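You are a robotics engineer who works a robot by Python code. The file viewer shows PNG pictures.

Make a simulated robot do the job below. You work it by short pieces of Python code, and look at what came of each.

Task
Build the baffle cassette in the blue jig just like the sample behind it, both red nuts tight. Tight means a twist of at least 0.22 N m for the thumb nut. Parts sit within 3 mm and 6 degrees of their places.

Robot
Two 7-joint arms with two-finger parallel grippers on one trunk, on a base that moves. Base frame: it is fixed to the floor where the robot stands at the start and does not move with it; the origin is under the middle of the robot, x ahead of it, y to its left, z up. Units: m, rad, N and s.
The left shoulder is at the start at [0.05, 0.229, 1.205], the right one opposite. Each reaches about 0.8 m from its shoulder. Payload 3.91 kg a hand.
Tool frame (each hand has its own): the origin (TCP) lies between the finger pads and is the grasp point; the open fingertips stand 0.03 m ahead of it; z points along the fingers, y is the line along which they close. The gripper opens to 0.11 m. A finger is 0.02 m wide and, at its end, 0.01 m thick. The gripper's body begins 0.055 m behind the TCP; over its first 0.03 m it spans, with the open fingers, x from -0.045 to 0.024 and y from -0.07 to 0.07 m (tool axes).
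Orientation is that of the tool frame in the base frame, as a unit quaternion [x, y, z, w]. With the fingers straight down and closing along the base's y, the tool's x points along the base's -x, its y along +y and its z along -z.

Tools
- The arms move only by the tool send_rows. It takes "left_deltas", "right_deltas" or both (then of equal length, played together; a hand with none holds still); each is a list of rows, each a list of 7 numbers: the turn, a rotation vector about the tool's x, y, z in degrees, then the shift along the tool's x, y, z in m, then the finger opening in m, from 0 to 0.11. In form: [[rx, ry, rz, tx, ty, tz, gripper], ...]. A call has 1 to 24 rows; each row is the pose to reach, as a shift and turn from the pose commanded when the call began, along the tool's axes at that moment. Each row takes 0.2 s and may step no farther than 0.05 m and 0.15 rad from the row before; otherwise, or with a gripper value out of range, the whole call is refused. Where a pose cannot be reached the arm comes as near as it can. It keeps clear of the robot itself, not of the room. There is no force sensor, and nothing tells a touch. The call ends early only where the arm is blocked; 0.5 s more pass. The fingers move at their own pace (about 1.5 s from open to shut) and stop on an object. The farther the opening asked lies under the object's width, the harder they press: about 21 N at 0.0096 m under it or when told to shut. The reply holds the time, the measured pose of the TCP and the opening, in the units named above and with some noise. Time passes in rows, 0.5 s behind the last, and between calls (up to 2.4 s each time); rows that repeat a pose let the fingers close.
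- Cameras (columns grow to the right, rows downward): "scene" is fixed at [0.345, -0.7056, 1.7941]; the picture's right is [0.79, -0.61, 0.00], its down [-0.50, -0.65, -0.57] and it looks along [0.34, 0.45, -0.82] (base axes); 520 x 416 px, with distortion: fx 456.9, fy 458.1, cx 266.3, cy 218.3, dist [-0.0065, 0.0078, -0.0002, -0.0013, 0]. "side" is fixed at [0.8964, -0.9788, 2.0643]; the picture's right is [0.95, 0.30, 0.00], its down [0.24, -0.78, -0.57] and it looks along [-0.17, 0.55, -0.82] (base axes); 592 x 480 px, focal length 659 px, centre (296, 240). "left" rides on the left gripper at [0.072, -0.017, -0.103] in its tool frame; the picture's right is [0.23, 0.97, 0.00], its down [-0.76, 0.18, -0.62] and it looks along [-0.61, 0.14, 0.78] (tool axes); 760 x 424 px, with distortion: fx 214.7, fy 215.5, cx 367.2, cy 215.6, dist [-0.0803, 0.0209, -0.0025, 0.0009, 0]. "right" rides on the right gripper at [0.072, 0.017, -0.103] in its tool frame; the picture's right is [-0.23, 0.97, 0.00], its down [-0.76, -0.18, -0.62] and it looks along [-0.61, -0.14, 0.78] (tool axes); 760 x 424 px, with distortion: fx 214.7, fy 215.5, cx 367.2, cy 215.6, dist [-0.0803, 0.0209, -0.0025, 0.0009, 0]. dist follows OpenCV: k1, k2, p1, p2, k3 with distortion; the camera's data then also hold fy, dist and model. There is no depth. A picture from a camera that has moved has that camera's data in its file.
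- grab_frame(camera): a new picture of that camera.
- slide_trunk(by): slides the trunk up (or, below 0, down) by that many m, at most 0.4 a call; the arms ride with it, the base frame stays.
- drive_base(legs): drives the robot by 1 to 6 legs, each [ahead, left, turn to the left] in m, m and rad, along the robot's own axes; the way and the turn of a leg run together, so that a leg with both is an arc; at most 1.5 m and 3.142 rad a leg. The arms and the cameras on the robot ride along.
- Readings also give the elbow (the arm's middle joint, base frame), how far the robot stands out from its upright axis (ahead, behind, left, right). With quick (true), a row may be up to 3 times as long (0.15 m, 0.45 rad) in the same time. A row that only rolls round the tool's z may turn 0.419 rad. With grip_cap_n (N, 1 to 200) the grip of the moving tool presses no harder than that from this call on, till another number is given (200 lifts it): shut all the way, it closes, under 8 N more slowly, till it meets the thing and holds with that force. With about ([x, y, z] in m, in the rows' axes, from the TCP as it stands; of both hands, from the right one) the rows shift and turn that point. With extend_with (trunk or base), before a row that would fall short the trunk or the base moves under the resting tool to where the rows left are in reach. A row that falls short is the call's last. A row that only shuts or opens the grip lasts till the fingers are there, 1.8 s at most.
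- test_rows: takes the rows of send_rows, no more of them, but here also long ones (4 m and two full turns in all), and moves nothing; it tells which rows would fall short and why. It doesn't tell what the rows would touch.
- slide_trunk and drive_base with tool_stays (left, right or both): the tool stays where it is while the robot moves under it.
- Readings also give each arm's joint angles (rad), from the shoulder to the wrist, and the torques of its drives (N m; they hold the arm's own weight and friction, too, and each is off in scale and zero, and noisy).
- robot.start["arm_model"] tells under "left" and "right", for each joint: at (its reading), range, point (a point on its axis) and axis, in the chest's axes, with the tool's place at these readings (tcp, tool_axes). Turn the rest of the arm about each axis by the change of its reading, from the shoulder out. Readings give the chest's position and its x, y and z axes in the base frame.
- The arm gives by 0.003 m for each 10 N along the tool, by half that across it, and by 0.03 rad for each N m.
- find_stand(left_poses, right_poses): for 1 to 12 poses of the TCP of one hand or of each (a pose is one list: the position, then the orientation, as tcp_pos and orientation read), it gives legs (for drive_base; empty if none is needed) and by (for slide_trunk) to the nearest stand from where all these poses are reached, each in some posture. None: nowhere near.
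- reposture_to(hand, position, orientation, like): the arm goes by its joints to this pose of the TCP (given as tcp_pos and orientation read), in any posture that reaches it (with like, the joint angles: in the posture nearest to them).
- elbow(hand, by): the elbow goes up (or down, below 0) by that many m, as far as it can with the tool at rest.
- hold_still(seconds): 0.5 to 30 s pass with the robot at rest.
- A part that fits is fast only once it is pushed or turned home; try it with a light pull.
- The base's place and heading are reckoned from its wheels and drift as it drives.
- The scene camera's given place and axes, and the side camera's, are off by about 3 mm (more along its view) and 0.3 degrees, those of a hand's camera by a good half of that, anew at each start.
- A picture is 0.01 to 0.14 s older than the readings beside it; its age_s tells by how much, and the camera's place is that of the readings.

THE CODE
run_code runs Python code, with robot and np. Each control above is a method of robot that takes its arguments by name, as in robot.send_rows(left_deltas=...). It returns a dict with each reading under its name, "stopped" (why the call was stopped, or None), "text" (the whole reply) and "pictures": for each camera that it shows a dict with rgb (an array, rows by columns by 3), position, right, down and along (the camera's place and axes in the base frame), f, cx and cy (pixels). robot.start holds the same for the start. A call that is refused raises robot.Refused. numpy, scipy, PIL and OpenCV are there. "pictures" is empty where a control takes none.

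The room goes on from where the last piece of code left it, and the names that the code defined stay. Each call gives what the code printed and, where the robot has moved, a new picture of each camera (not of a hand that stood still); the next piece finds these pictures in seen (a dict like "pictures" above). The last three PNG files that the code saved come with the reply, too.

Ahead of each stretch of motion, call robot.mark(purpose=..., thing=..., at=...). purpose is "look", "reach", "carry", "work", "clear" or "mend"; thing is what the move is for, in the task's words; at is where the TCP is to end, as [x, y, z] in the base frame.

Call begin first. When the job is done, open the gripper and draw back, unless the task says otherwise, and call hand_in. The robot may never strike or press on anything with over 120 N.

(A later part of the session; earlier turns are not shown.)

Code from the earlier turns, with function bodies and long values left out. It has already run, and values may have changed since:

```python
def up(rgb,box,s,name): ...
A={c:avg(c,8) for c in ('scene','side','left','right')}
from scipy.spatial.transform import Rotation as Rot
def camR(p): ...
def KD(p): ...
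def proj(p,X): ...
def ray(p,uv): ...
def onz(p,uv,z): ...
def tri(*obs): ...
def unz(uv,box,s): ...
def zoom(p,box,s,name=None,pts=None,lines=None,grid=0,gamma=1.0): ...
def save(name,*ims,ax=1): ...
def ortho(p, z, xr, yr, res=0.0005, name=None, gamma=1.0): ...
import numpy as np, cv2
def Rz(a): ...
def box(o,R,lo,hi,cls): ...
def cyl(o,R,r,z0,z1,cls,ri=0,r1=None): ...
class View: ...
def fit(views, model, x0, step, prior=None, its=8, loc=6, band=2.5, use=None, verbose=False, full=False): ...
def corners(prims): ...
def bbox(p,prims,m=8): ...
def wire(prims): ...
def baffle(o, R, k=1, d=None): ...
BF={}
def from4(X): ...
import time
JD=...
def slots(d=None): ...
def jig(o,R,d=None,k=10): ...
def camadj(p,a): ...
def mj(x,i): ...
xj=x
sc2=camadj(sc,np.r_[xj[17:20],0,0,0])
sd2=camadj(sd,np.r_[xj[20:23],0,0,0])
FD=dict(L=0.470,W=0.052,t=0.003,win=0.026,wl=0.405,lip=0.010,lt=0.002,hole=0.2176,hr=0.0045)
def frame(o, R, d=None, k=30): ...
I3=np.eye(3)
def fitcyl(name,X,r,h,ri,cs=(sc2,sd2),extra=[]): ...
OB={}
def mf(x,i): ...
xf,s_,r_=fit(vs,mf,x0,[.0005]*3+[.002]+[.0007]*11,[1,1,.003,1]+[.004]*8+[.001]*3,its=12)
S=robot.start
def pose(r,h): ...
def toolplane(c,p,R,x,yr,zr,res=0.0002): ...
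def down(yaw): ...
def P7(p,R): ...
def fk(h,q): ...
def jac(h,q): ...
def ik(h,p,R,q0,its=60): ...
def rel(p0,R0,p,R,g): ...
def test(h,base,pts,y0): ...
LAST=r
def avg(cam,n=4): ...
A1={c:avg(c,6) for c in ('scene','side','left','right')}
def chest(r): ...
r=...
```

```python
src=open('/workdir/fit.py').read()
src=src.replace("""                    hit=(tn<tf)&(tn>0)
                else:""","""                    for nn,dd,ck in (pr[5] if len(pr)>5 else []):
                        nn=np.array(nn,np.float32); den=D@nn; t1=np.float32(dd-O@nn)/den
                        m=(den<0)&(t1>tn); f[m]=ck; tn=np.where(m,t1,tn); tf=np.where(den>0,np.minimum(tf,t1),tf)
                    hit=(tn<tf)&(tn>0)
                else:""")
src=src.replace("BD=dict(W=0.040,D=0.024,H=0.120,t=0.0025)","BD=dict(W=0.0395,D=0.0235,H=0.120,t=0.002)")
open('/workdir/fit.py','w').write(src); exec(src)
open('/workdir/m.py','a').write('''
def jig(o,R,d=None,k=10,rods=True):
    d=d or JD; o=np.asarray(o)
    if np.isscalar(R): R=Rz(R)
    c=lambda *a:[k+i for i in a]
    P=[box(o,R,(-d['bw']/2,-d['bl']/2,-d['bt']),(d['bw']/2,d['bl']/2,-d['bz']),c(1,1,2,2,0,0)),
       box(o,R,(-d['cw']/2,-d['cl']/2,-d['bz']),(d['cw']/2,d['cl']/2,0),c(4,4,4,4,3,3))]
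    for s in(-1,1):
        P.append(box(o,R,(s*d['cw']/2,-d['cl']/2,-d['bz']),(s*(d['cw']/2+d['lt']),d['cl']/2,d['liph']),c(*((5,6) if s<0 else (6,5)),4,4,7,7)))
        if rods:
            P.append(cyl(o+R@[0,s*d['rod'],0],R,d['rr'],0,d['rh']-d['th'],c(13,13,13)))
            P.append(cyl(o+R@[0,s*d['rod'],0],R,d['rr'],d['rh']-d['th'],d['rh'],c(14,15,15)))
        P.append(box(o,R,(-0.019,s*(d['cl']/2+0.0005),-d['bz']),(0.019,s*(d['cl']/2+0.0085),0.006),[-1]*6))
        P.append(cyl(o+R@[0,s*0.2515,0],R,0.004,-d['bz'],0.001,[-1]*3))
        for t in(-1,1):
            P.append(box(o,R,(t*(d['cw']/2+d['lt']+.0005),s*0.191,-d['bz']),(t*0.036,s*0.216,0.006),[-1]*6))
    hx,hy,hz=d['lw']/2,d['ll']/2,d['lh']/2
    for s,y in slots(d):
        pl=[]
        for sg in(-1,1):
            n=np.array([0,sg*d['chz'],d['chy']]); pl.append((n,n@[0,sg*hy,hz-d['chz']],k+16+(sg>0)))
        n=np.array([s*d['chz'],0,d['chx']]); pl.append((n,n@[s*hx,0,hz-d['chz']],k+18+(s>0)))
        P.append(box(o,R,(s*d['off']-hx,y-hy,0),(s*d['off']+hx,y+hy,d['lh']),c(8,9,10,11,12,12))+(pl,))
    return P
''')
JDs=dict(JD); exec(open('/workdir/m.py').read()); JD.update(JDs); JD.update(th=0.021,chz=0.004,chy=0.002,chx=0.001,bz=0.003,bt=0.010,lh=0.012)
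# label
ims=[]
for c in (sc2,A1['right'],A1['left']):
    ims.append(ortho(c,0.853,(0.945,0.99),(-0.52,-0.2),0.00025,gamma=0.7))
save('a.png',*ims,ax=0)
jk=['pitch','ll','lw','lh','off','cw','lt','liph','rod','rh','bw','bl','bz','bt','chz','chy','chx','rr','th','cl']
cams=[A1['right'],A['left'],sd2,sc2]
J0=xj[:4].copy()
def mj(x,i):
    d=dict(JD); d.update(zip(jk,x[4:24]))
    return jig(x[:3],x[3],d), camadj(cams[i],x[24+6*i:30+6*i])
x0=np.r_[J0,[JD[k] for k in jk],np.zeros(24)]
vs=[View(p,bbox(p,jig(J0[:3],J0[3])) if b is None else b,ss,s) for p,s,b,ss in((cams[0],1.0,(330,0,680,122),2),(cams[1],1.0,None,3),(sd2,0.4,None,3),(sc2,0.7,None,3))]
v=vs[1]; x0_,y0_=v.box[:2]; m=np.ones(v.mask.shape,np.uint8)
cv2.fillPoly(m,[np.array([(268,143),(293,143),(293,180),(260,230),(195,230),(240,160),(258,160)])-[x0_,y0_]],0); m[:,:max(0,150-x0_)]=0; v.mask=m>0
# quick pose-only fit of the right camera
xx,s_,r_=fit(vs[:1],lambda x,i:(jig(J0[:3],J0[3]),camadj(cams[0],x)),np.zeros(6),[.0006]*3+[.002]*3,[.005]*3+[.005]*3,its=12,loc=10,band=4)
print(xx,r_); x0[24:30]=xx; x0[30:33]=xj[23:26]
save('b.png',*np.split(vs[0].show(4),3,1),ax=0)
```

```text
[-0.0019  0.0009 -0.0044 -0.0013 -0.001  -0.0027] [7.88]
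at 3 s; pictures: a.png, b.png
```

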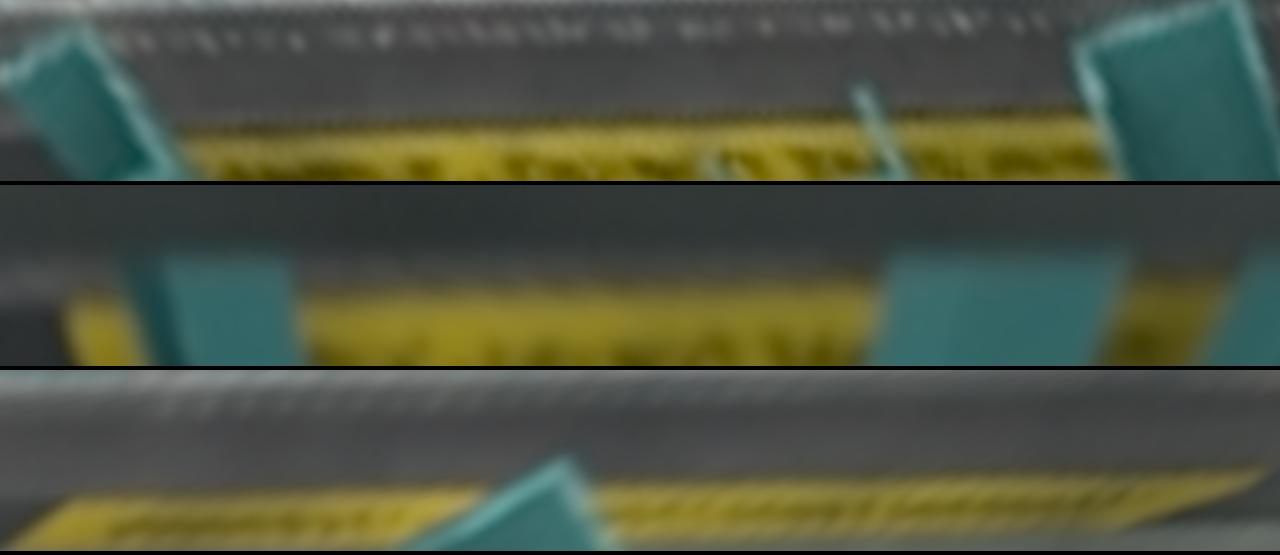

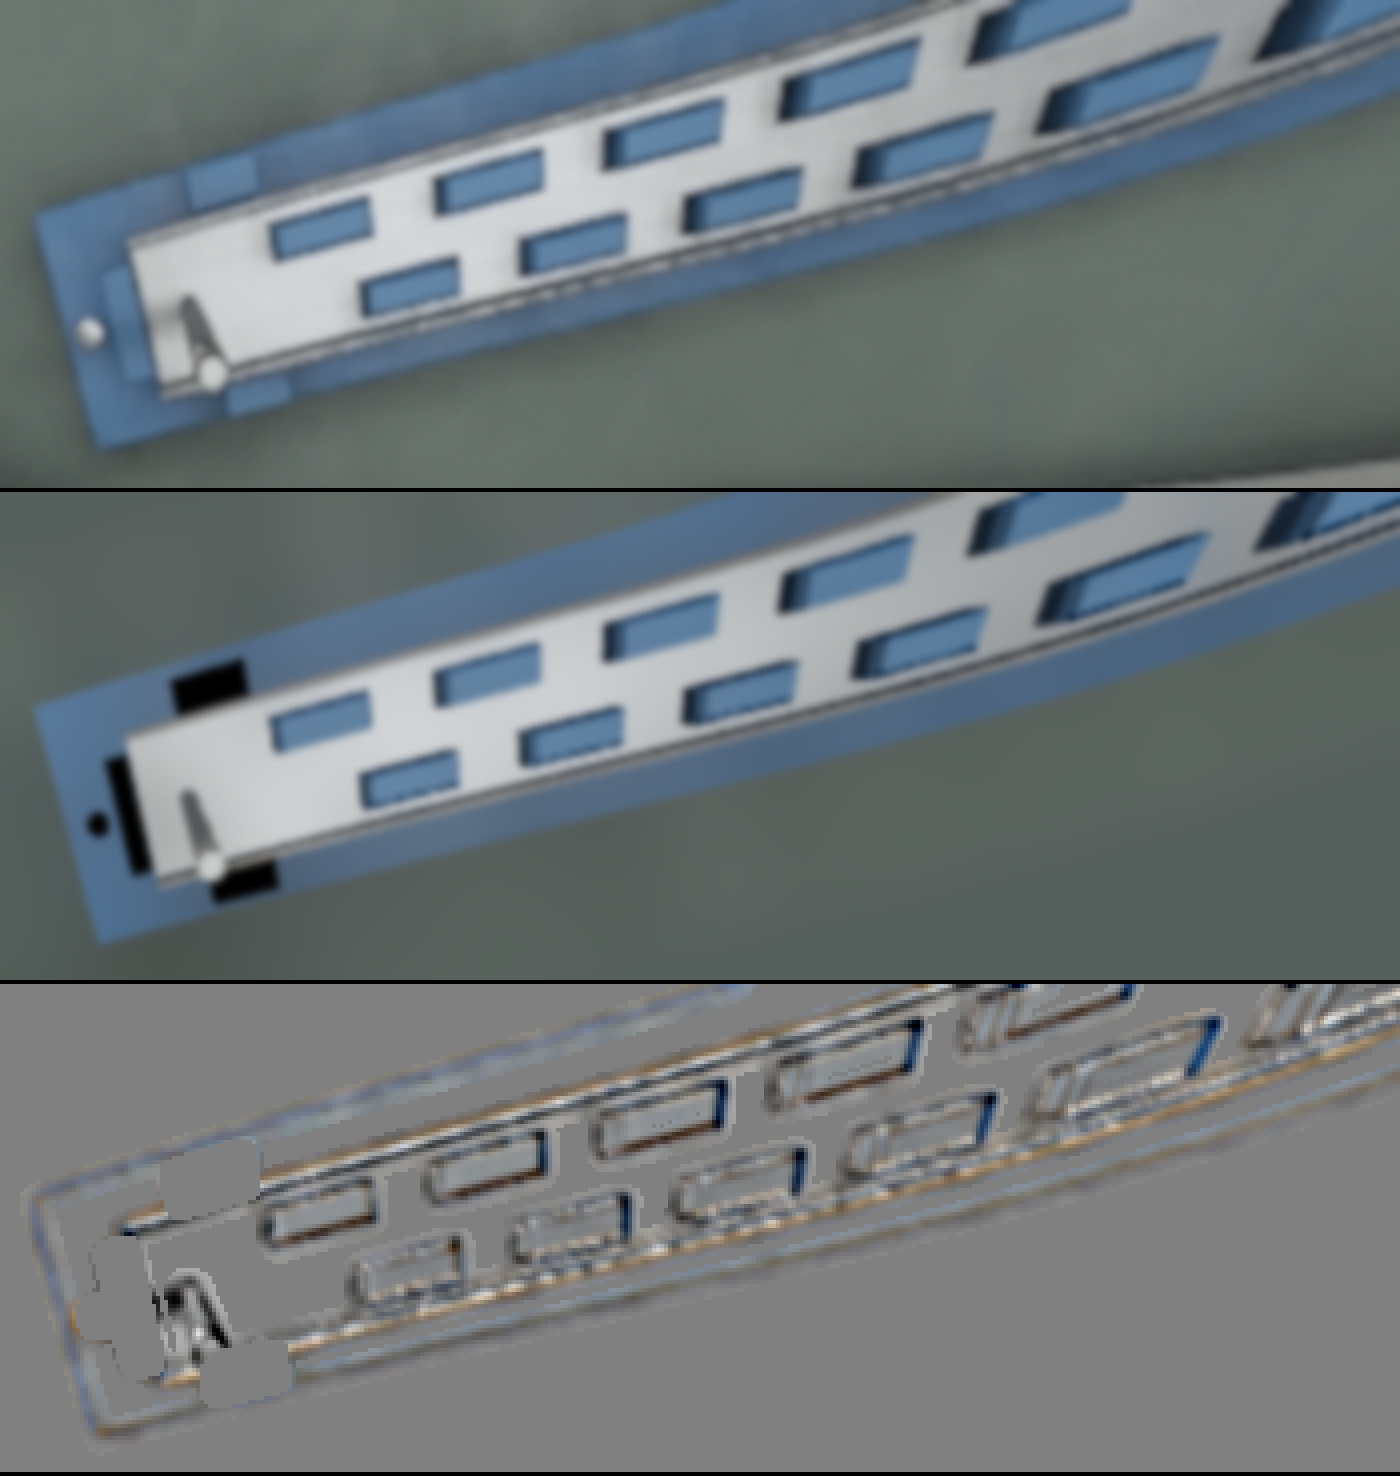

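```python
src=open('/workdir/fit.py').read()
src=src.replace("verbose=False,full=False):","verbose=False,full=False,dep=None):").replace("            for j in act:\n","            for j in act:\n                if dep is not None and not dep(i,j): continue\n")
open('/workdir/fit.py','w').write(src); exec(src)
st=np.r_[0,0,0,0,.0002,[.0005]*19,([.0006]*3+[.0015]*3)*4]
pr=np.r_[1,1,1,1,[.002]*20,([.005]*3+[.005]*3)*4]
x0[4+jk.index('chy')]=0.001; x0[4+jk.index('lt')]=0.002
t0=time.time()
x,s_,r_=fit(vs,mj,x0,st,pr,its=9,loc=10,dep=lambda i,j:j<24 or (j-24)//6==i)
print({k:(round(float(a)*1000,1),round(float(b)*1000,2)) for k,a,b in zip(jk,x[4:24],s_[4:24])},x[24:].reshape(4,6),r_,time.time()-t0)
xj2=x
save('a.png',*np.split(vs[0].show(4),3,1),ax=0); save('b.png',*np.split(vs[1].show(4),3,1),ax=0)
```

```text
{'pitch': (56.3, 0.01), 'll': (33.9, 0.06), 'lw': (11.5, 0.02), 'lh': (12.8, 0.05), 'off': (12.3, 0.01), 'cw': (44.7, 0.03), 'lt': (3.2, 0.03), 'liph': (9.4, 0.06), 'rod': (217.4, 0.06), 'rh': (146.7, 0.25), 'bw': (81.5, 0.07), 'bl': (527.1, 0.16), 'bz': (7.1, 0.1), 'bt': (12.7, 0.14), 'chz': (4.9, 0.07), 'chy': (1.3, 0.05), 'chx': (0.9, 0.02), 'rr': (3.6, 0.03), 'th': (22.5, 0.6), 'cl': (466.5, 0.56)} [[-0.0019  0.0007 -0.0048 -0.0007 -0.0007 -0.0032]
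 [ 0.0017  0.0051 -0.004  -0.0028  0.0014 -0.001 ]
 [ 0.0016  0.0001  0.0006 -0.0005  0.0002  0.0012]
 [-0.0013 -0.001  -0.0022  0.0019  0.0001 -0.0023]] [ 5.95  4.95 14.4   6.83] 79.15637946128845
at 3 s; pictures: a.png, b.png
```

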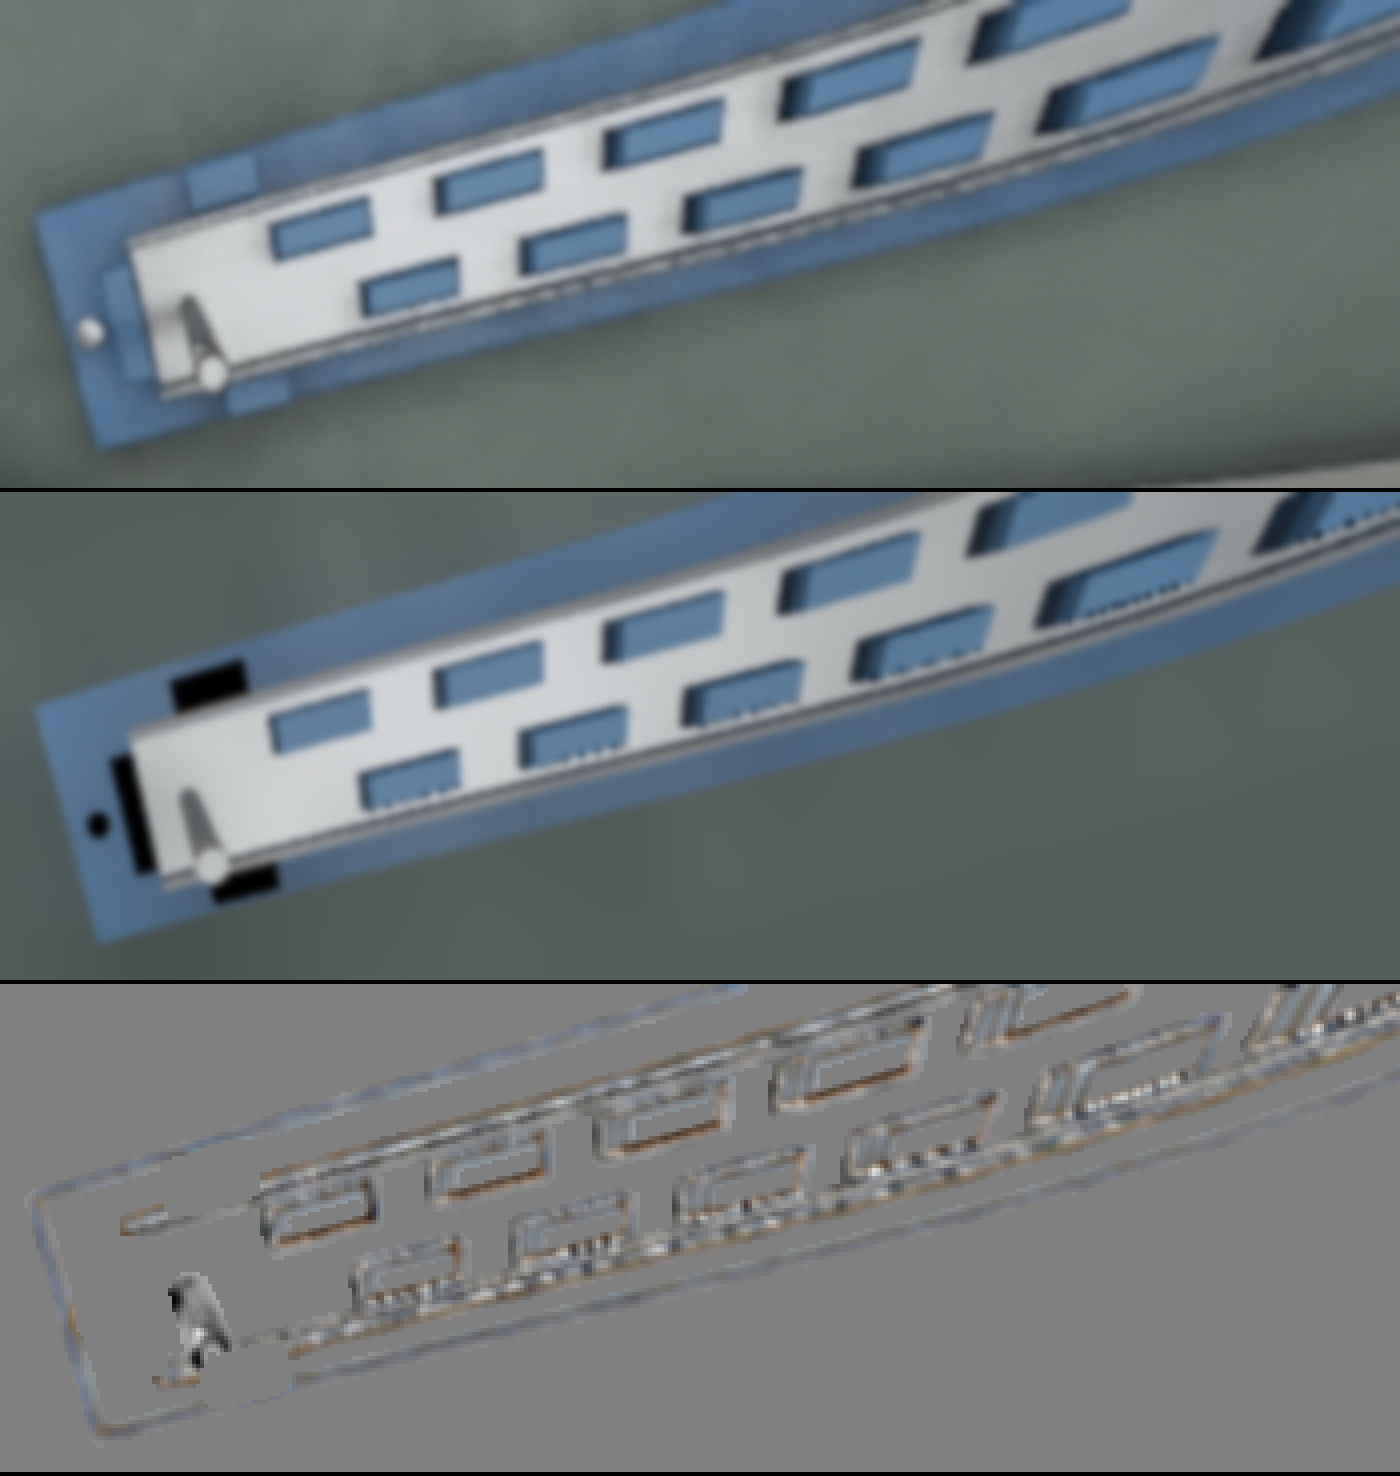

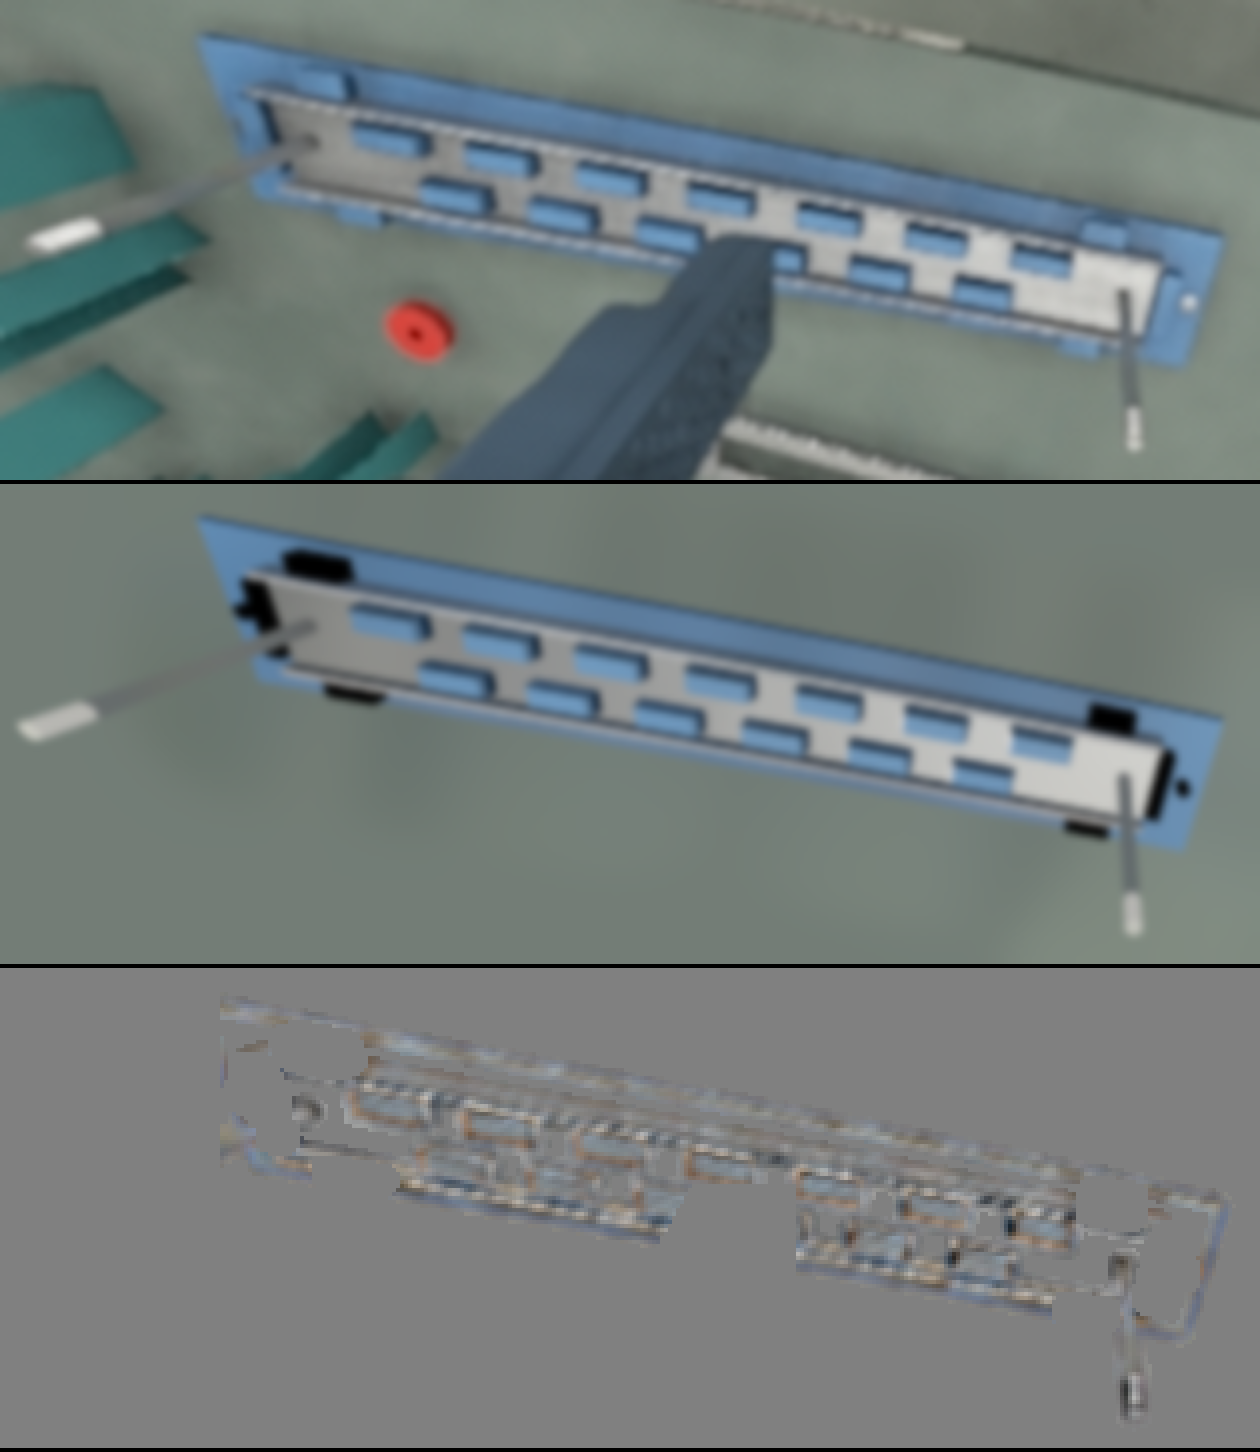

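```python
JD.update(dict(zip(jk,xj2[4:24])))
def mkcam(c,p,R,M):
    # c: picture, (p,R): tool pose, M=(t,Rc): mount in the tool frame (rows: right, down, along)
    q=dict(c); q['position']=p+R@M[0]; q['right'],q['down'],q['along']=M[1]@R.T; return q
def orth(M): u,s,vt=np.linalg.svd(np.array(M,float)); return u@vt
M0={'left':(np.array([0.0738,-0.0162,-0.1032]),orth([[0.2295,0.9733,0.0001],[-0.761,0.1795,-0.6233],[-0.6067,0.143,0.782]])),
    'right':(np.array([0.0733,0.0163,-0.1025]),orth([[-0.2288,0.9735,0.001],[-0.7618,-0.178,-0.623],[-0.6062,-0.1438,0.782]]))}
def madj(M,a): return (M[0]+a[:3], M[1]@Rot.from_rotvec(a[3:6]).as_matrix().T)
GD=dict(fw=0.02,ft=0.010,f2=0.0135,zs=0.003,cz=0.003,cy=0.002,cx=0.001)
def fingers(p,R,w,k=50,d=None):
    d=d or GD; P=[]
    for s in(-1,1):
        kk=k+(s>0)*5
        c=(lambda *a:[kk+i for i in a]) if k>0 else (lambda *a:[-1]*len(a))
        hx,hy,hz=d['fw']/2,d['ft']/2,0.045
        n=np.array([0,s*d['cz'],d['cy']]); n2=np.array([d['cz'],0,d['cx']])
        pl=[(n,n@[0,s*hy,hz-d['cz']],c(0)[0]),(n2,n2@[hx,0,hz-d['cz']],c(0)[0]),(n2*[-1,1,1],n2@[hx,0,hz-d['cz']],c(0)[0])]
        P.append(box(p,R,(-hx,s*w/2,-0.06),(hx,s*(w/2+d['ft']),0.03),c(0,0,1,1,0,0))+(pl,))
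        P.append(box(p,R,(-hx,s*(w/2+d['ft']),-0.06),(hx,s*(w/2+d['f2']),d['zs']),c(2,2,1,1,2,2)))
    return P
def body(p,R): return [box(p,R,(-0.045,-0.085,-0.10),(0.026,0.085,-0.0525),[-1]*6)]
Z3=np.zeros(3); gk=list(GD)
FV=[];
for h,c in (('left',A['left']),('left',A1['left']),('right',A['right']),('right',A1['right'])):
    q=mkcam(c,Z3,I3,M0[h])
    for bx in ({'left':[(195,135,300,235),(425,172,525,275)],'right':[(220,175,315,280),(440,138,555,240)]}[h]):
        FV.append((h,View(q,bx,3,1.0)))
def mfin(x,i):
    h,v=FV[i]; a=x[7:13] if h=='left' else x[13:19]
    return fingers(Z3,I3,0.11,d=dict(zip(gk,x[:7])))+body(Z3,I3), mkcam(v.p,Z3,I3,madj(M0[h],a))
x0=np.r_[[GD[k] for k in gk],np.zeros(12)]; x0[7:10]=[-0.002,-0.001,0.0]
x,s_,r_=fit([v for h,v in FV],mfin,x0,np.r_[[.0003]*7,([.0002]*3+[.0015]*3)*2],np.r_[.001,[.002]*6,([.002]*3+[.003]*3)*2],its=25,loc=6,band=4,dep=lambda i,j:j<7 or (j-7)//6==i//4)
print(dict(zip(gk,np.round(x[:7]*1000,1))),x[7:].reshape(2,6),s_[7:].reshape(2,6),r_); xg=x
save('a.png',*[v.show(3) for h,v in FV[2:4]+FV[6:8]],ax=0)
```

```text
{'fw': np.float64(19.1), 'ft': np.float64(8.9), 'f2': np.float64(13.7), 'zs': np.float64(2.0), 'cz': np.float64(3.0), 'cy': np.float64(1.7), 'cx': np.float64(0.3)} [[-0.0037 -0.0023  0.0018 -0.0046  0.0004 -0.0019]
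 [-0.0006 -0.0019  0.0031 -0.0022 -0.0074 -0.0018]] [[0.0001 0.0001 0.0001 0.0006 0.001  0.0006]
 [0.0001 0.0001 0.0001 0.0006 0.0007 0.0005]] [8.24 5.6  6.56 3.56 4.18 3.36 3.11 1.64]
at 3 s; pictures: a.png
```

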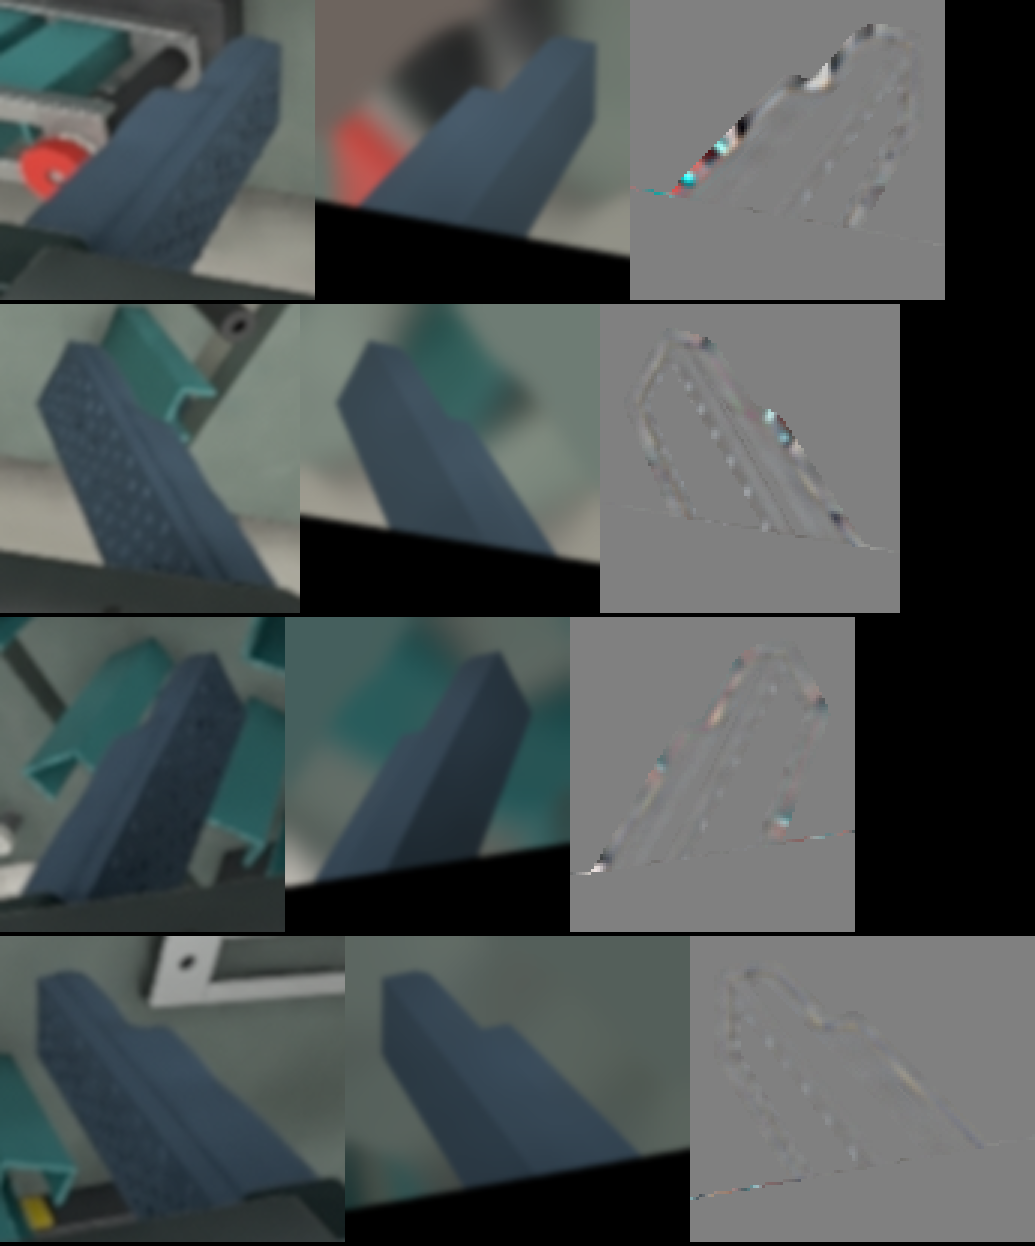

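```python
GD.update(dict(zip(gk,xg[:7])))
MF={'left':madj(M0['left'],xg[7:13]),'right':madj(M0['right'],xg[13:19])}
open('/workdir/g.py','w').write('''
from scipy.optimize import least_squares
rv=lambda R:Rot.from_matrix(R).as_rotvec()
ev=lambda v:Rot.from_rotvec(v).as_matrix()
def toolmeas(h,r,c):
    # fuse the TCP reading with the camera's pose reading
    p,R=pose(r,h); Rc=camR(c).T@M0[h][1]; pc=c['position']-Rc@M0[h][0]
    return 0.3*p+0.7*pc, ev(0.75*rv(Rc@R.T))@R
def shot(h,r,n=4):
    c=avg(h,n); p,R=toolmeas(h,r,c)
    s=dict(h=h,c=c,p=p,R=R,w=r[h+'_gripper_width'],st=STAND,obs={},r={k:v for k,v in r.items() if k!='pictures'},cmd=CMD[h],held=HELD[h])
    SH.append(s); return s
def odo2w(st,p,R,E=None):
    a=(E or EST)['st'][st]; Q=Rz(a[2]); c0=np.array([0.63,-0.11,0]); return c0+Q@(p-c0)+[a[0],a[1],0],Q@R
def w2odo(p,R,st=None):
    a=EST['st'][STAND if st is None else st]; Q=Rz(a[2]).T; c0=np.array([0.63,-0.11,0]); return c0+Q@(p-[a[0],a[1],0]-c0),Q@R
def mount(h,E=None): return madj(MF[h],(E or EST)['m'][h])
def stool(s,E=None,d=None):
    p,R=odo2w(s['st'],s['p'],s['R'],E)
    if d is None: d=s.get('d',np.zeros(6))
    return p+d[:3],ev(d[3:])@R
def scam(s): return mkcam(s['c'],*stool(s),mount(s['h']))
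def opose(n,E=None):
    E=E or EST; a=E['o'][n]
    return np.array([a[0],a[1],E['z'][ZK[KIND[n]]]]),Rz(a[2])
ZK={'baffle':'table','spacer':'table','jig':'jig','frame':'frame','nut':'nut','washer':'washer'}
def prims(kind,p,R,k=1):
    c=(lambda *a:[k+i for i in a]) if k>0 else (lambda *a:[-1]*len(a))
    if kind=='baffle': return baffle(p,R,k)
    if kind=='jig': return jig(p,R) if k>0 else [q[:4]+([-1]*6,)+(q[5:] if q[0]=='c' else ()) for q in jig(p,R)]
    if kind=='frame': return frame(p,R,k=k)
    if kind=='spacer': return [cyl(p,R,SD['r'],0,SD['h'],c(0,1,2),SD['ri'])]
    if kind=='nut': return [cyl(p,R,ND['r'],-ND['h'],0,c(0,1,2),ND['ri']),cyl(p,R,ND['r2'],-ND['H'],-ND['h'],c(3,2,2),ND['ri'])]
    if kind=='washer': return [cyl(p,R,WD['r'],-WD['h'],0,c(0,1,2),WD['ri'])]
def placed(n):
    pj,Rj=opose('jig'); a,b=PUT[n]; return pj+Rj@a,Rj@b
def where(n):
    return placed(n) if n in PUT else opose(n)
def occl(s,but=()):
    p,R=stool(s); P=fingers(p,R,s['w'],k=-1)+body(p,R)
    for n in KIND:
        if n in but or n=='jig': continue
        if n==s['held']: P+=prims(KIND[n],p+R@INH[n][0],R@INH[n][1],-1)
        elif n not in HELD.values(): P+=prims(KIND[n],*where(n),-1)
    if 'jig' not in but: P+=[q for q in prims('jig',*opose('jig'),-1) if q[0]=='c' and q[3][2]>0.005]
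    return P
def fitobj(s,n,pR=None,extra=None,prior=(0.004,0.03),show=None,bx=None,its=14,band=3,mask=None,ss=2):
    cam=scam(s); kind=KIND[n]; p0,R0=pR or where(n); oc=occl(s,(n,))+(extra or [])
    c0=np.array([0,0,0.06]) if kind in('baffle','spacer') else np.zeros(3)
    def pz(x): R=ev(x[3:])@R0; return p0+R0@c0+x[:3]-R@c0,R
    P0=prims(kind,p0,R0); C=corners(P0)
    if kind in('jig','frame'):
        C=np.concatenate([p0+np.array([[a,y,0] for a in(-.042,.042) for y in np.linspace(-.265,.265,40)])@R0.T,corners([q for q in P0 if q[0]=='c'])])
    cc=(C-cam['position'])@camR(cam).T; C=C[(cc[:,2]>0.02)&(np.hypot(cc[:,0],cc[:,1])<2.2*cc[:,2])]
    q=proj(cam,C); v=View(cam,bx or (*(q.min(0)-10),*np.minimum(q.max(0)+10,[760,330])),ss,1.05)
    if mask is not None: mask(v)
    rng=np.linalg.norm(p0-cam['position']); t=max(0.0003,min(0.0007,rng*0.002)); a={'jig':0.003,'frame':0.003,'baffle':0.01,'spacer':0.01}.get(kind,0.03)
    step=np.array([t]*3+[a]*3)
    x,sd_,rms,H=fit([v],lambda x,i:prims(kind,*pz(x))+oc,np.zeros(6),step,[prior[0]]*3+[prior[1]]*3,its=its,loc=8,band=band,full=True)
    p,R=pz(x); H=H/np.outer(step,step); pc=p+R@c0
    Sg=np.linalg.inv(H/2+np.diag([1/0.05**2]*3+[1/1.0]*3))
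    los=(pc-cam['position']); fr={'jig':0.002,'frame':0.003,'baffle':0.008}.get(kind,0.02)
    Sg[:3,:3]+=np.outer(los,los)*fr**2+np.eye(3)*(0.0007*min(rng,0.4))**2
    Sg[3:,3:]+=np.eye(3)*{'jig':0.0015,'frame':0.002,'baffle':0.006,'spacer':0.006}.get(kind,0.1)**2
    if kind in('spacer','nut','washer'): Sg[3:,3:]+=np.outer(R[:,2],R[:,2])*100
    # the prior pulled the fit: undo that as far as the data allow
    Rc=camR(cam); T=np.kron(np.eye(2),Rc)
    o=dict(p=Rc@(pc-cam['position']),R=Rc@R,S=T@Sg@T.T,c0=c0,rms=float(rms[0]),x=x,world=(p,R),npx=int(v.w.sum()))
    if show is not None: show.append(v)
    return o
def addobs(s,n,**kw):
    o=fitobj(s,n,**kw); s['obs'][n]=o; print(' ',n,'d(mm)',np.round(o['x'][:3]*1000,1),'rot',np.round(o['x'][3:],3),'rms',round(o['rms'],1),o['npx']); return o
def sk(v): return np.array([[0,-v[2],v[1]],[v[2],0,-v[0]],[-v[1],v[0],0]])
SP=np.array([0.0005]*3+[0.001]*3)
def solve(verbose=True):
    names=list(EST['o']); zs=list(EST['z']); sts=[k for k in EST['st'] if k!=1]
    def unpack(x):
        E=dict(m={'left':x[:6],'right':x[6:12]},o={n:x[12+3*i:15+3*i] for i,n in enumerate(names)}); j=12+3*len(names)
        E['z']={k:x[j+i] for i,k in enumerate(zs)}; j+=len(zs)
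        E['st']={1:np.zeros(3),**{k:x[j+3*i:j+3*i+3] for i,k in enumerate(sts)}}; j+=3*len(sts); E['fix']=x[j:j+6]
        return E
    x0=np.r_[EST['m']['left'],EST['m']['right'],np.ravel([EST['o'][n] for n in names]),[EST['z'][k] for k in zs],np.ravel([EST['st'][k] for k in sts]),EST['fix']]
    shots=[s for s in SH if s['obs']]
    def sres(s,E):
        p,R=stool(s,E,np.zeros(6)); M=mount(s['h'],E); pc=p+R@M[0]; Rc=M[1]@R.T; out=[]
        for n,o in s['obs'].items():
            po,Ro=opose(n,E); out.append(np.r_[o['p']-Rc@(po+Ro@o['c0']-pc),rv(o['R']@(Rc@Ro).T)])
        return np.concatenate(out)
    for s in shots:
        p,R=stool(s,EST,np.zeros(6)); M=mount(s['h']); Rc=M[1]@R.T; Js=[]; n_=len(s['obs']); Sg=np.zeros((6*n_,6*n_))
        for i,(n,o) in enumerate(s['obs'].items()):
            po,Ro=opose(n); Js.append(np.block([[-Rc,Rc@sk(po+Ro@o['c0']-p)],[np.zeros((3,3)),-Rc]])); Sg[6*i:6*i+6,6*i:6*i+6]=o['S']
        J=np.concatenate(Js); C=Sg+J@np.diag(SP**2)@J.T; s['L']=np.linalg.inv(np.linalg.cholesky(C)); s['G']=np.diag(SP**2)@J.T@np.linalg.inv(C)
    def res(x):
        E=unpack(x); out=[x[:12]/np.array(([0.0006]*3+[0.003]*3)*2)]
        f=E['fix']
        for n in names:
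            a=FIX[n]; u=a[:2]-[0.75,-0.11]; pr=a[:2]+f[:2]+np.array([[f[2],f[3]],[f[4],f[5]]])@u
            out.append(np.r_[(E['o'][n][:2]-pr)/FS.get(n,0.001),(E['o'][n][2]-a[2])/0.03])
        out.append(f/0.008); out.append([(E['z'][k]-Z0[k])/0.004 for k in zs])
        for k in sts: out.append(E['st'][k]/0.01)
        for s in shots: out.append(s['L']@sres(s,E))
        return np.concatenate(out)
    r=least_squares(res,x0,x_scale=1e-3,loss='soft_l1',f_scale=2.5,max_nfev=8)
    EST.update(unpack(r.x))
    for s in shots: s['d']=s['G']@sres(s,EST); s['chi']=float(np.sqrt(np.mean((s['L']@sres(s,EST))**2)))
    if verbose:
        print('mounts',EST['m']['left']*1000,EST['m']['right']*1000); print('jig',EST['o']['jig'],{k:round(float(v),4) for k,v in EST['z'].items()},'stands',{k:np.round(v*1000,1) for k,v in EST['st'].items()})
        print('chi',[round(s['chi'],1) for s in shots],'last d',shots[-1]['d']*1000)
''')
exec(open('/workdir/g.py').read())
SD=dict(r=0.0103,h=0.121,ri=0.0043); ND=dict(r=0.0172,h=0.011,ri=0.0037,r2=0.009,H=0.016); WD=dict(r=0.0135,h=0.003,ri=0.0044)
FD.update(L=0.469,W=0.0525,win=0.0275,wl=0.402,hole=0.2175,hr=0.0042,t=0.003,lip=0.010)
KIND={'jig':'jig',**{k:'baffle' for k in BF},'frame':'frame','sp1':'spacer','sp2':'spacer','nutR':'nut','nutL':'nut','w1':'washer','w2':'washer'}
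Z0=dict(table=0.817,jig=0.829,frame=0.828,nut=0.834,washer=0.835)
FIX={'jig':np.array([J0[0],J0[1],J0[3]]),**{k:BF[k].copy() for k in BF},'frame':np.array([xf[0],xf[1],xf[3]])}
for n in('sp1','sp2','nutR','nutL','w1','w2'):
    X=OB[n][:3]; z={'sp':0.938,'nu':0.834,'w1':0.835,'w2':0.835}[n[:2]]; FIX[n]=np.r_[onz(sd2,proj(sd2,X),z)[:2],0]
FS={}
EST=dict(m={'left':np.zeros(6),'right':np.zeros(6)},o={k:v.copy() for k,v in FIX.items()},z=dict(Z0),st={0:np.zeros(3),1:np.zeros(3)},fix=np.zeros(6))
SH=[];PUT={};INH={};HELD={'left':None,'right':None};STAND=1
def mkshot(h,r,c,st):
    p,R=toolmeas(h,r,c); s=dict(h=h,c=c,p=p,R=R,w=0.11,st=st,obs={},r=r,cmd=(p,R),held=None); SH.append(s); return s
s0=mkshot('left',S,A['left'],0); s1=mkshot('right',S,A['right'],0); s2=mkshot('left',LAST,A1['left'],1); s3=mkshot('right',LAST,A1['right'],1)
vv=[]; t0=time.time()
for s,ns in((s0,['jig','K','nutR','frame','G','H']),(s1,['jig','K']),(s2,['frame','sp1','sp2','nutL','B','A','M']),(s3,['jig','H','G','J','C','A','nutR','w1','w2','frame','I'])):
    print(s['h'],s['st'])
    for n in ns: addobs(s,n,show=vv)
solve(); print(time.time()-t0)
```

```text
left 0
  jig d(mm) [ 3.3 -3.9  0.1] rot [0.003 0.003 0.001] rms 4.6 8955
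  K d(mm) [-0.3 -0.  -0.7] rot [0.006 0.012 0.05 ] rms 4.4 884
  nutR d(mm) [ 2.2 -0.8 -1.3] rot [-0.007 -0.019  0.   ] rms 3.6 390
  frame d(mm) [1.9 0.1 3.8] rot [-0.012 -0.031 -0.006] rms 6.1 2319
  G d(mm) [-0.2  4.1 -0.3] rot [ 0.004  0.006 -0.056] rms 4.2 1191
  H d(mm) [ 2.   1.9 -2. ] rot [0.014 0.01  0.007] rms 2.7 1654
right 0
  jig d(mm) [-1.5 -4.  -5.2] rot [0.005 0.123 0.007] rms 6.0 1796
  K d(mm) [0.6 1.1 3.8] rot [-0.033  0.019  0.038] rms 3.2 1471
left 1
  frame d(mm) [ 2.1 -3.4 -0.2] rot [-0.007 -0.002  0.005] rms 6.5 7047
  sp1 d(mm) [ 0.8  0.9 -0.6] rot [ 0.003  0.003 -0.016] rms 2.4 600
  sp2 d(mm) [ 1.8  5.5 -6.9] rot [-0.004  0.001 -0.   ] rms 5.1 733
  nutL d(mm) [-0.  -0.1  0.7] rot [ 0.021 -0.038  0.   ] rms 2.8 394
  B d(mm) [1.2 4.3 0.1] rot [ 0.008  0.019 -0.05 ] rms 6.3 1544
  A d(mm) [ 3.9  2.  -3.3] rot [ 0.015  0.002 -0.017] rms 2.6 1923
  M d(mm) [ 1.   2.5 -2.9] rot [-0.006  0.011 -0.01 ] rms 5.2 721
right 1
  jig d(mm) [ 3.6 -1.6  1.9] rot [ 0.001 -0.002  0.005] rms 5.8 14185
  H d(mm) [3.9 1.6 0.5] rot [ 0.007 -0.005 -0.003] rms 2.5 1333
  G d(mm) [ 4.8 -0.4 -2.3] rot [ 0.    -0.004 -0.009] rms 2.6 1063
  J d(mm) [ 4.4  1.  -1. ] rot [ 0.012 -0.002 -0.029] rms 4.6 1923
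  C d(mm) [-6.1 -0.   4.7] rot [-0.009  0.085 -0.003] rms 4.1 1317
  A d(mm) [1.6 1.  1.9] rot [-0.004  0.     0.001] rms 2.3 1004
  nutR d(mm) [ 1.9 -0.3  5. ] rot [-0.021 -0.006  0.005] rms 2.3 565
  w1 d(mm) [ 5.3  0.3 -0.2] rot [ 0.019 -0.034  0.013] rms 4.0 522
  w2 d(mm) [ 5.7 -2.9 -5.4] rot [-0.01 -0.01  0.  ] rms 4.2 498
  frame d(mm) [ 2.6 -1.7  4.2] rot [ 0.004 -0.036  0.006] rms 3.6 7666
  I d(mm) [ 5.7 -0.3 -3.1] rot [ 0.022  0.009 -0.004] rms 4.1 981
mounts [ 0.4973  0.1367 -0.3516  2.3946  0.6787  2.8454] [0.1262 0.0422 0.2642 3.8937 0.3956 0.4135]
jig [ 0.6313 -0.1169  0.0238] {'table': 0.8148, 'jig': 0.8296, 'frame': 0.8299, 'nut': 0.8333, 'washer': 0.8337} stands {1: array([0., 0., 0.]), 0: array([1.7, 1.8, 4.7])}
chi [2.5, 4.9, 1.4, 2.2] last d [-0.0682  0.0042 -0.7523  0.4947  3.1479 -0.5089]
93.27634787559509
at 3 s; pictures: none, as the robot has not moved
```

```python
s1['obs'].pop('jig'); s3['obs'].pop('C'); solve(False)
vv=[]
for s,ns in((s0,['K','G','H']),(s1,['K']),(s2,['sp1','sp2','B','A','M']),(s3,['H','G','J','C','A','w1','w2','I'])):
    print(s['h'],s['st'])
    for n in ns: addobs(s,n,show=vv)
solve()
save('a.png',*[v.show(3) for v in vv[4:9]],ax=0); save('b.png',*[v.show(3) for v in vv[9:15]],ax=0)
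for n in EST['o']: print(n,EST['o'][n],(EST['o'][n]-FIX[n])*1000)
```

```text
left 0
  K d(mm) [-0.4 -0.6  0.6] rot [0.001 0.012 0.005] rms 4.4 872
  G d(mm) [-0.5  0.9  0.4] rot [ 0.012  0.007 -0.018] rms 4.3 1126
  H d(mm) [ 0.9 -1.5 -1.2] rot [ 0.022  0.016 -0.001] rms 2.9 1665
right 0
  K d(mm) [-1.3 -1.7  2.2] rot [-0.044  0.028  0.02 ] rms 3.4 1440
left 1
  sp1 d(mm) [-0.4 -0.1  0.8] rot [ 0.001  0.007 -0.003] rms 2.4 596
  sp2 d(mm) [ 2.1  5.  -6.7] rot [-0.013  0.003 -0.002] rms 5.2 742
  B d(mm) [0.3 2.4 1.8] rot [0.022 0.004 0.067] rms 5.8 1625
  A d(mm) [0.  0.9 0.5] rot [ 0.013  0.001 -0.006] rms 2.5 1882
  M d(mm) [-0.4 -0.4  0.7] rot [-0.009  0.01  -0.002] rms 5.0 711
right 1
  H d(mm) [-0.4  0.7  1.7] rot [ 0.006  0.002 -0.009] rms 2.5 1333
  G d(mm) [ 0.7 -0.5 -0.3] rot [-0.004 -0.     0.021] rms 2.6 1057
  J d(mm) [-0.1  0.2 -0.1] rot [ 0.016  0.005 -0.006] rms 4.5 1917
  C d(mm) [-6.4 -0.7  5.3] rot [-0.007  0.041 -0.002] rms 4.3 1281
  A d(mm) [-2.3 -1.2  2.7] rot [-0.008  0.009  0.006] rms 2.6 1041
  w1 d(mm) [-0.  -0.2 -0.4] rot [-0.003 -0.027  0.   ] rms 4.0 527
  w2 d(mm) [-0.  -3.7 -5.6] rot [-0.031 -0.022  0.005] rms 4.4 495
  I d(mm) [ 0.6 -0.8 -1.6] rot [ 0.016  0.014 -0.005] rms 4.2 1037
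mounts [ 0.0346  0.3009 -0.2906  1.8331 -0.8304  1.1401] [-0.021  -0.2939  0.2377  4.1314  3.1696  1.3587]
jig [ 0.6314 -0.1175  0.024 ] {'table': 0.8141, 'jig': 0.8308, 'frame': 0.8299, 'nut': 0.8333, 'washer': 0.8325} stands {1: array([0., 0., 0.]), 0: array([-0.3, -0.2,  2.6])}
chi [2.0, 1.7, 1.0, 1.8] last d [ 0.5679 -0.1274  0.1452  0.8129  2.051  -0.2069]
jig [ 0.6314 -0.1175  0.024 ] [ 2.7347 -4.0805  3.1752]
A [ 0.8282 -0.258  -0.3334] [  3.682    0.4323 -12.9342]
B [ 0.9164 -0.2751  2.1156] [  3.7437   0.4554 -12.3278]
C [ 0.8355 -0.3371 -2.9267] [ 2.1956 -1.2899  2.2233]
D [ 0.89   -0.4373  0.4327] [ 4.104  -0.8969  0.    ]
E [ 0.9335 -0.5115 -2.8244] [ 4.5055 -0.7923  0.    ]
F [ 0.8386 -0.5193 -0.8626] [ 4.2929 -1.4326  0.    ]
G [ 0.7179 -0.4537  0.895 ] [  3.6602  -2.0442 -27.8556]
H [ 0.6599 -0.4505 -1.5079] [ 3.6866 -1.5053 -6.1504]
I [ 0.7686 -0.596   0.1708] [ 4.5025 -2.0922 -9.7704]
J [ 0.6758 -0.5931  1.2745] [  3.8719  -2.9831 -33.7191]
K [ 0.5829  0.2672 -1.1458] [-0.2526 -0.2073 56.1393]
L [0.669  0.3062 2.7587] [ 0.6331 -0.5342  0.    ]
M [0.9752 0.3202 1.6753] [  1.7281   2.1833 -11.7152]
frame [ 0.813   0.0768 -0.1242] [ 2.3756 -3.4531  4.0932]
sp1 [ 0.9927  0.0805 -0.    ] [ 2.673   0.7834 -0.0475]
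sp2 [ 0.9061  0.3252 -0.    ] [ 1.2281  2.302  -0.0243]
nutR [ 0.7414 -0.3026 -0.    ] [ 2.8578 -1.7254 -0.0011]
nutL [0.9736 0.1728 0.    ] [1.4224 0.1699 0.0018]
w1 [ 0.6008 -0.5223  0.    ] [ 3.9635 -2.8595  0.0009]
w2 [ 0.6022 -0.5788  0.    ] [ 4.2738 -3.1439  0.0002]
at 3 s; pictures: a.png, b.png
```

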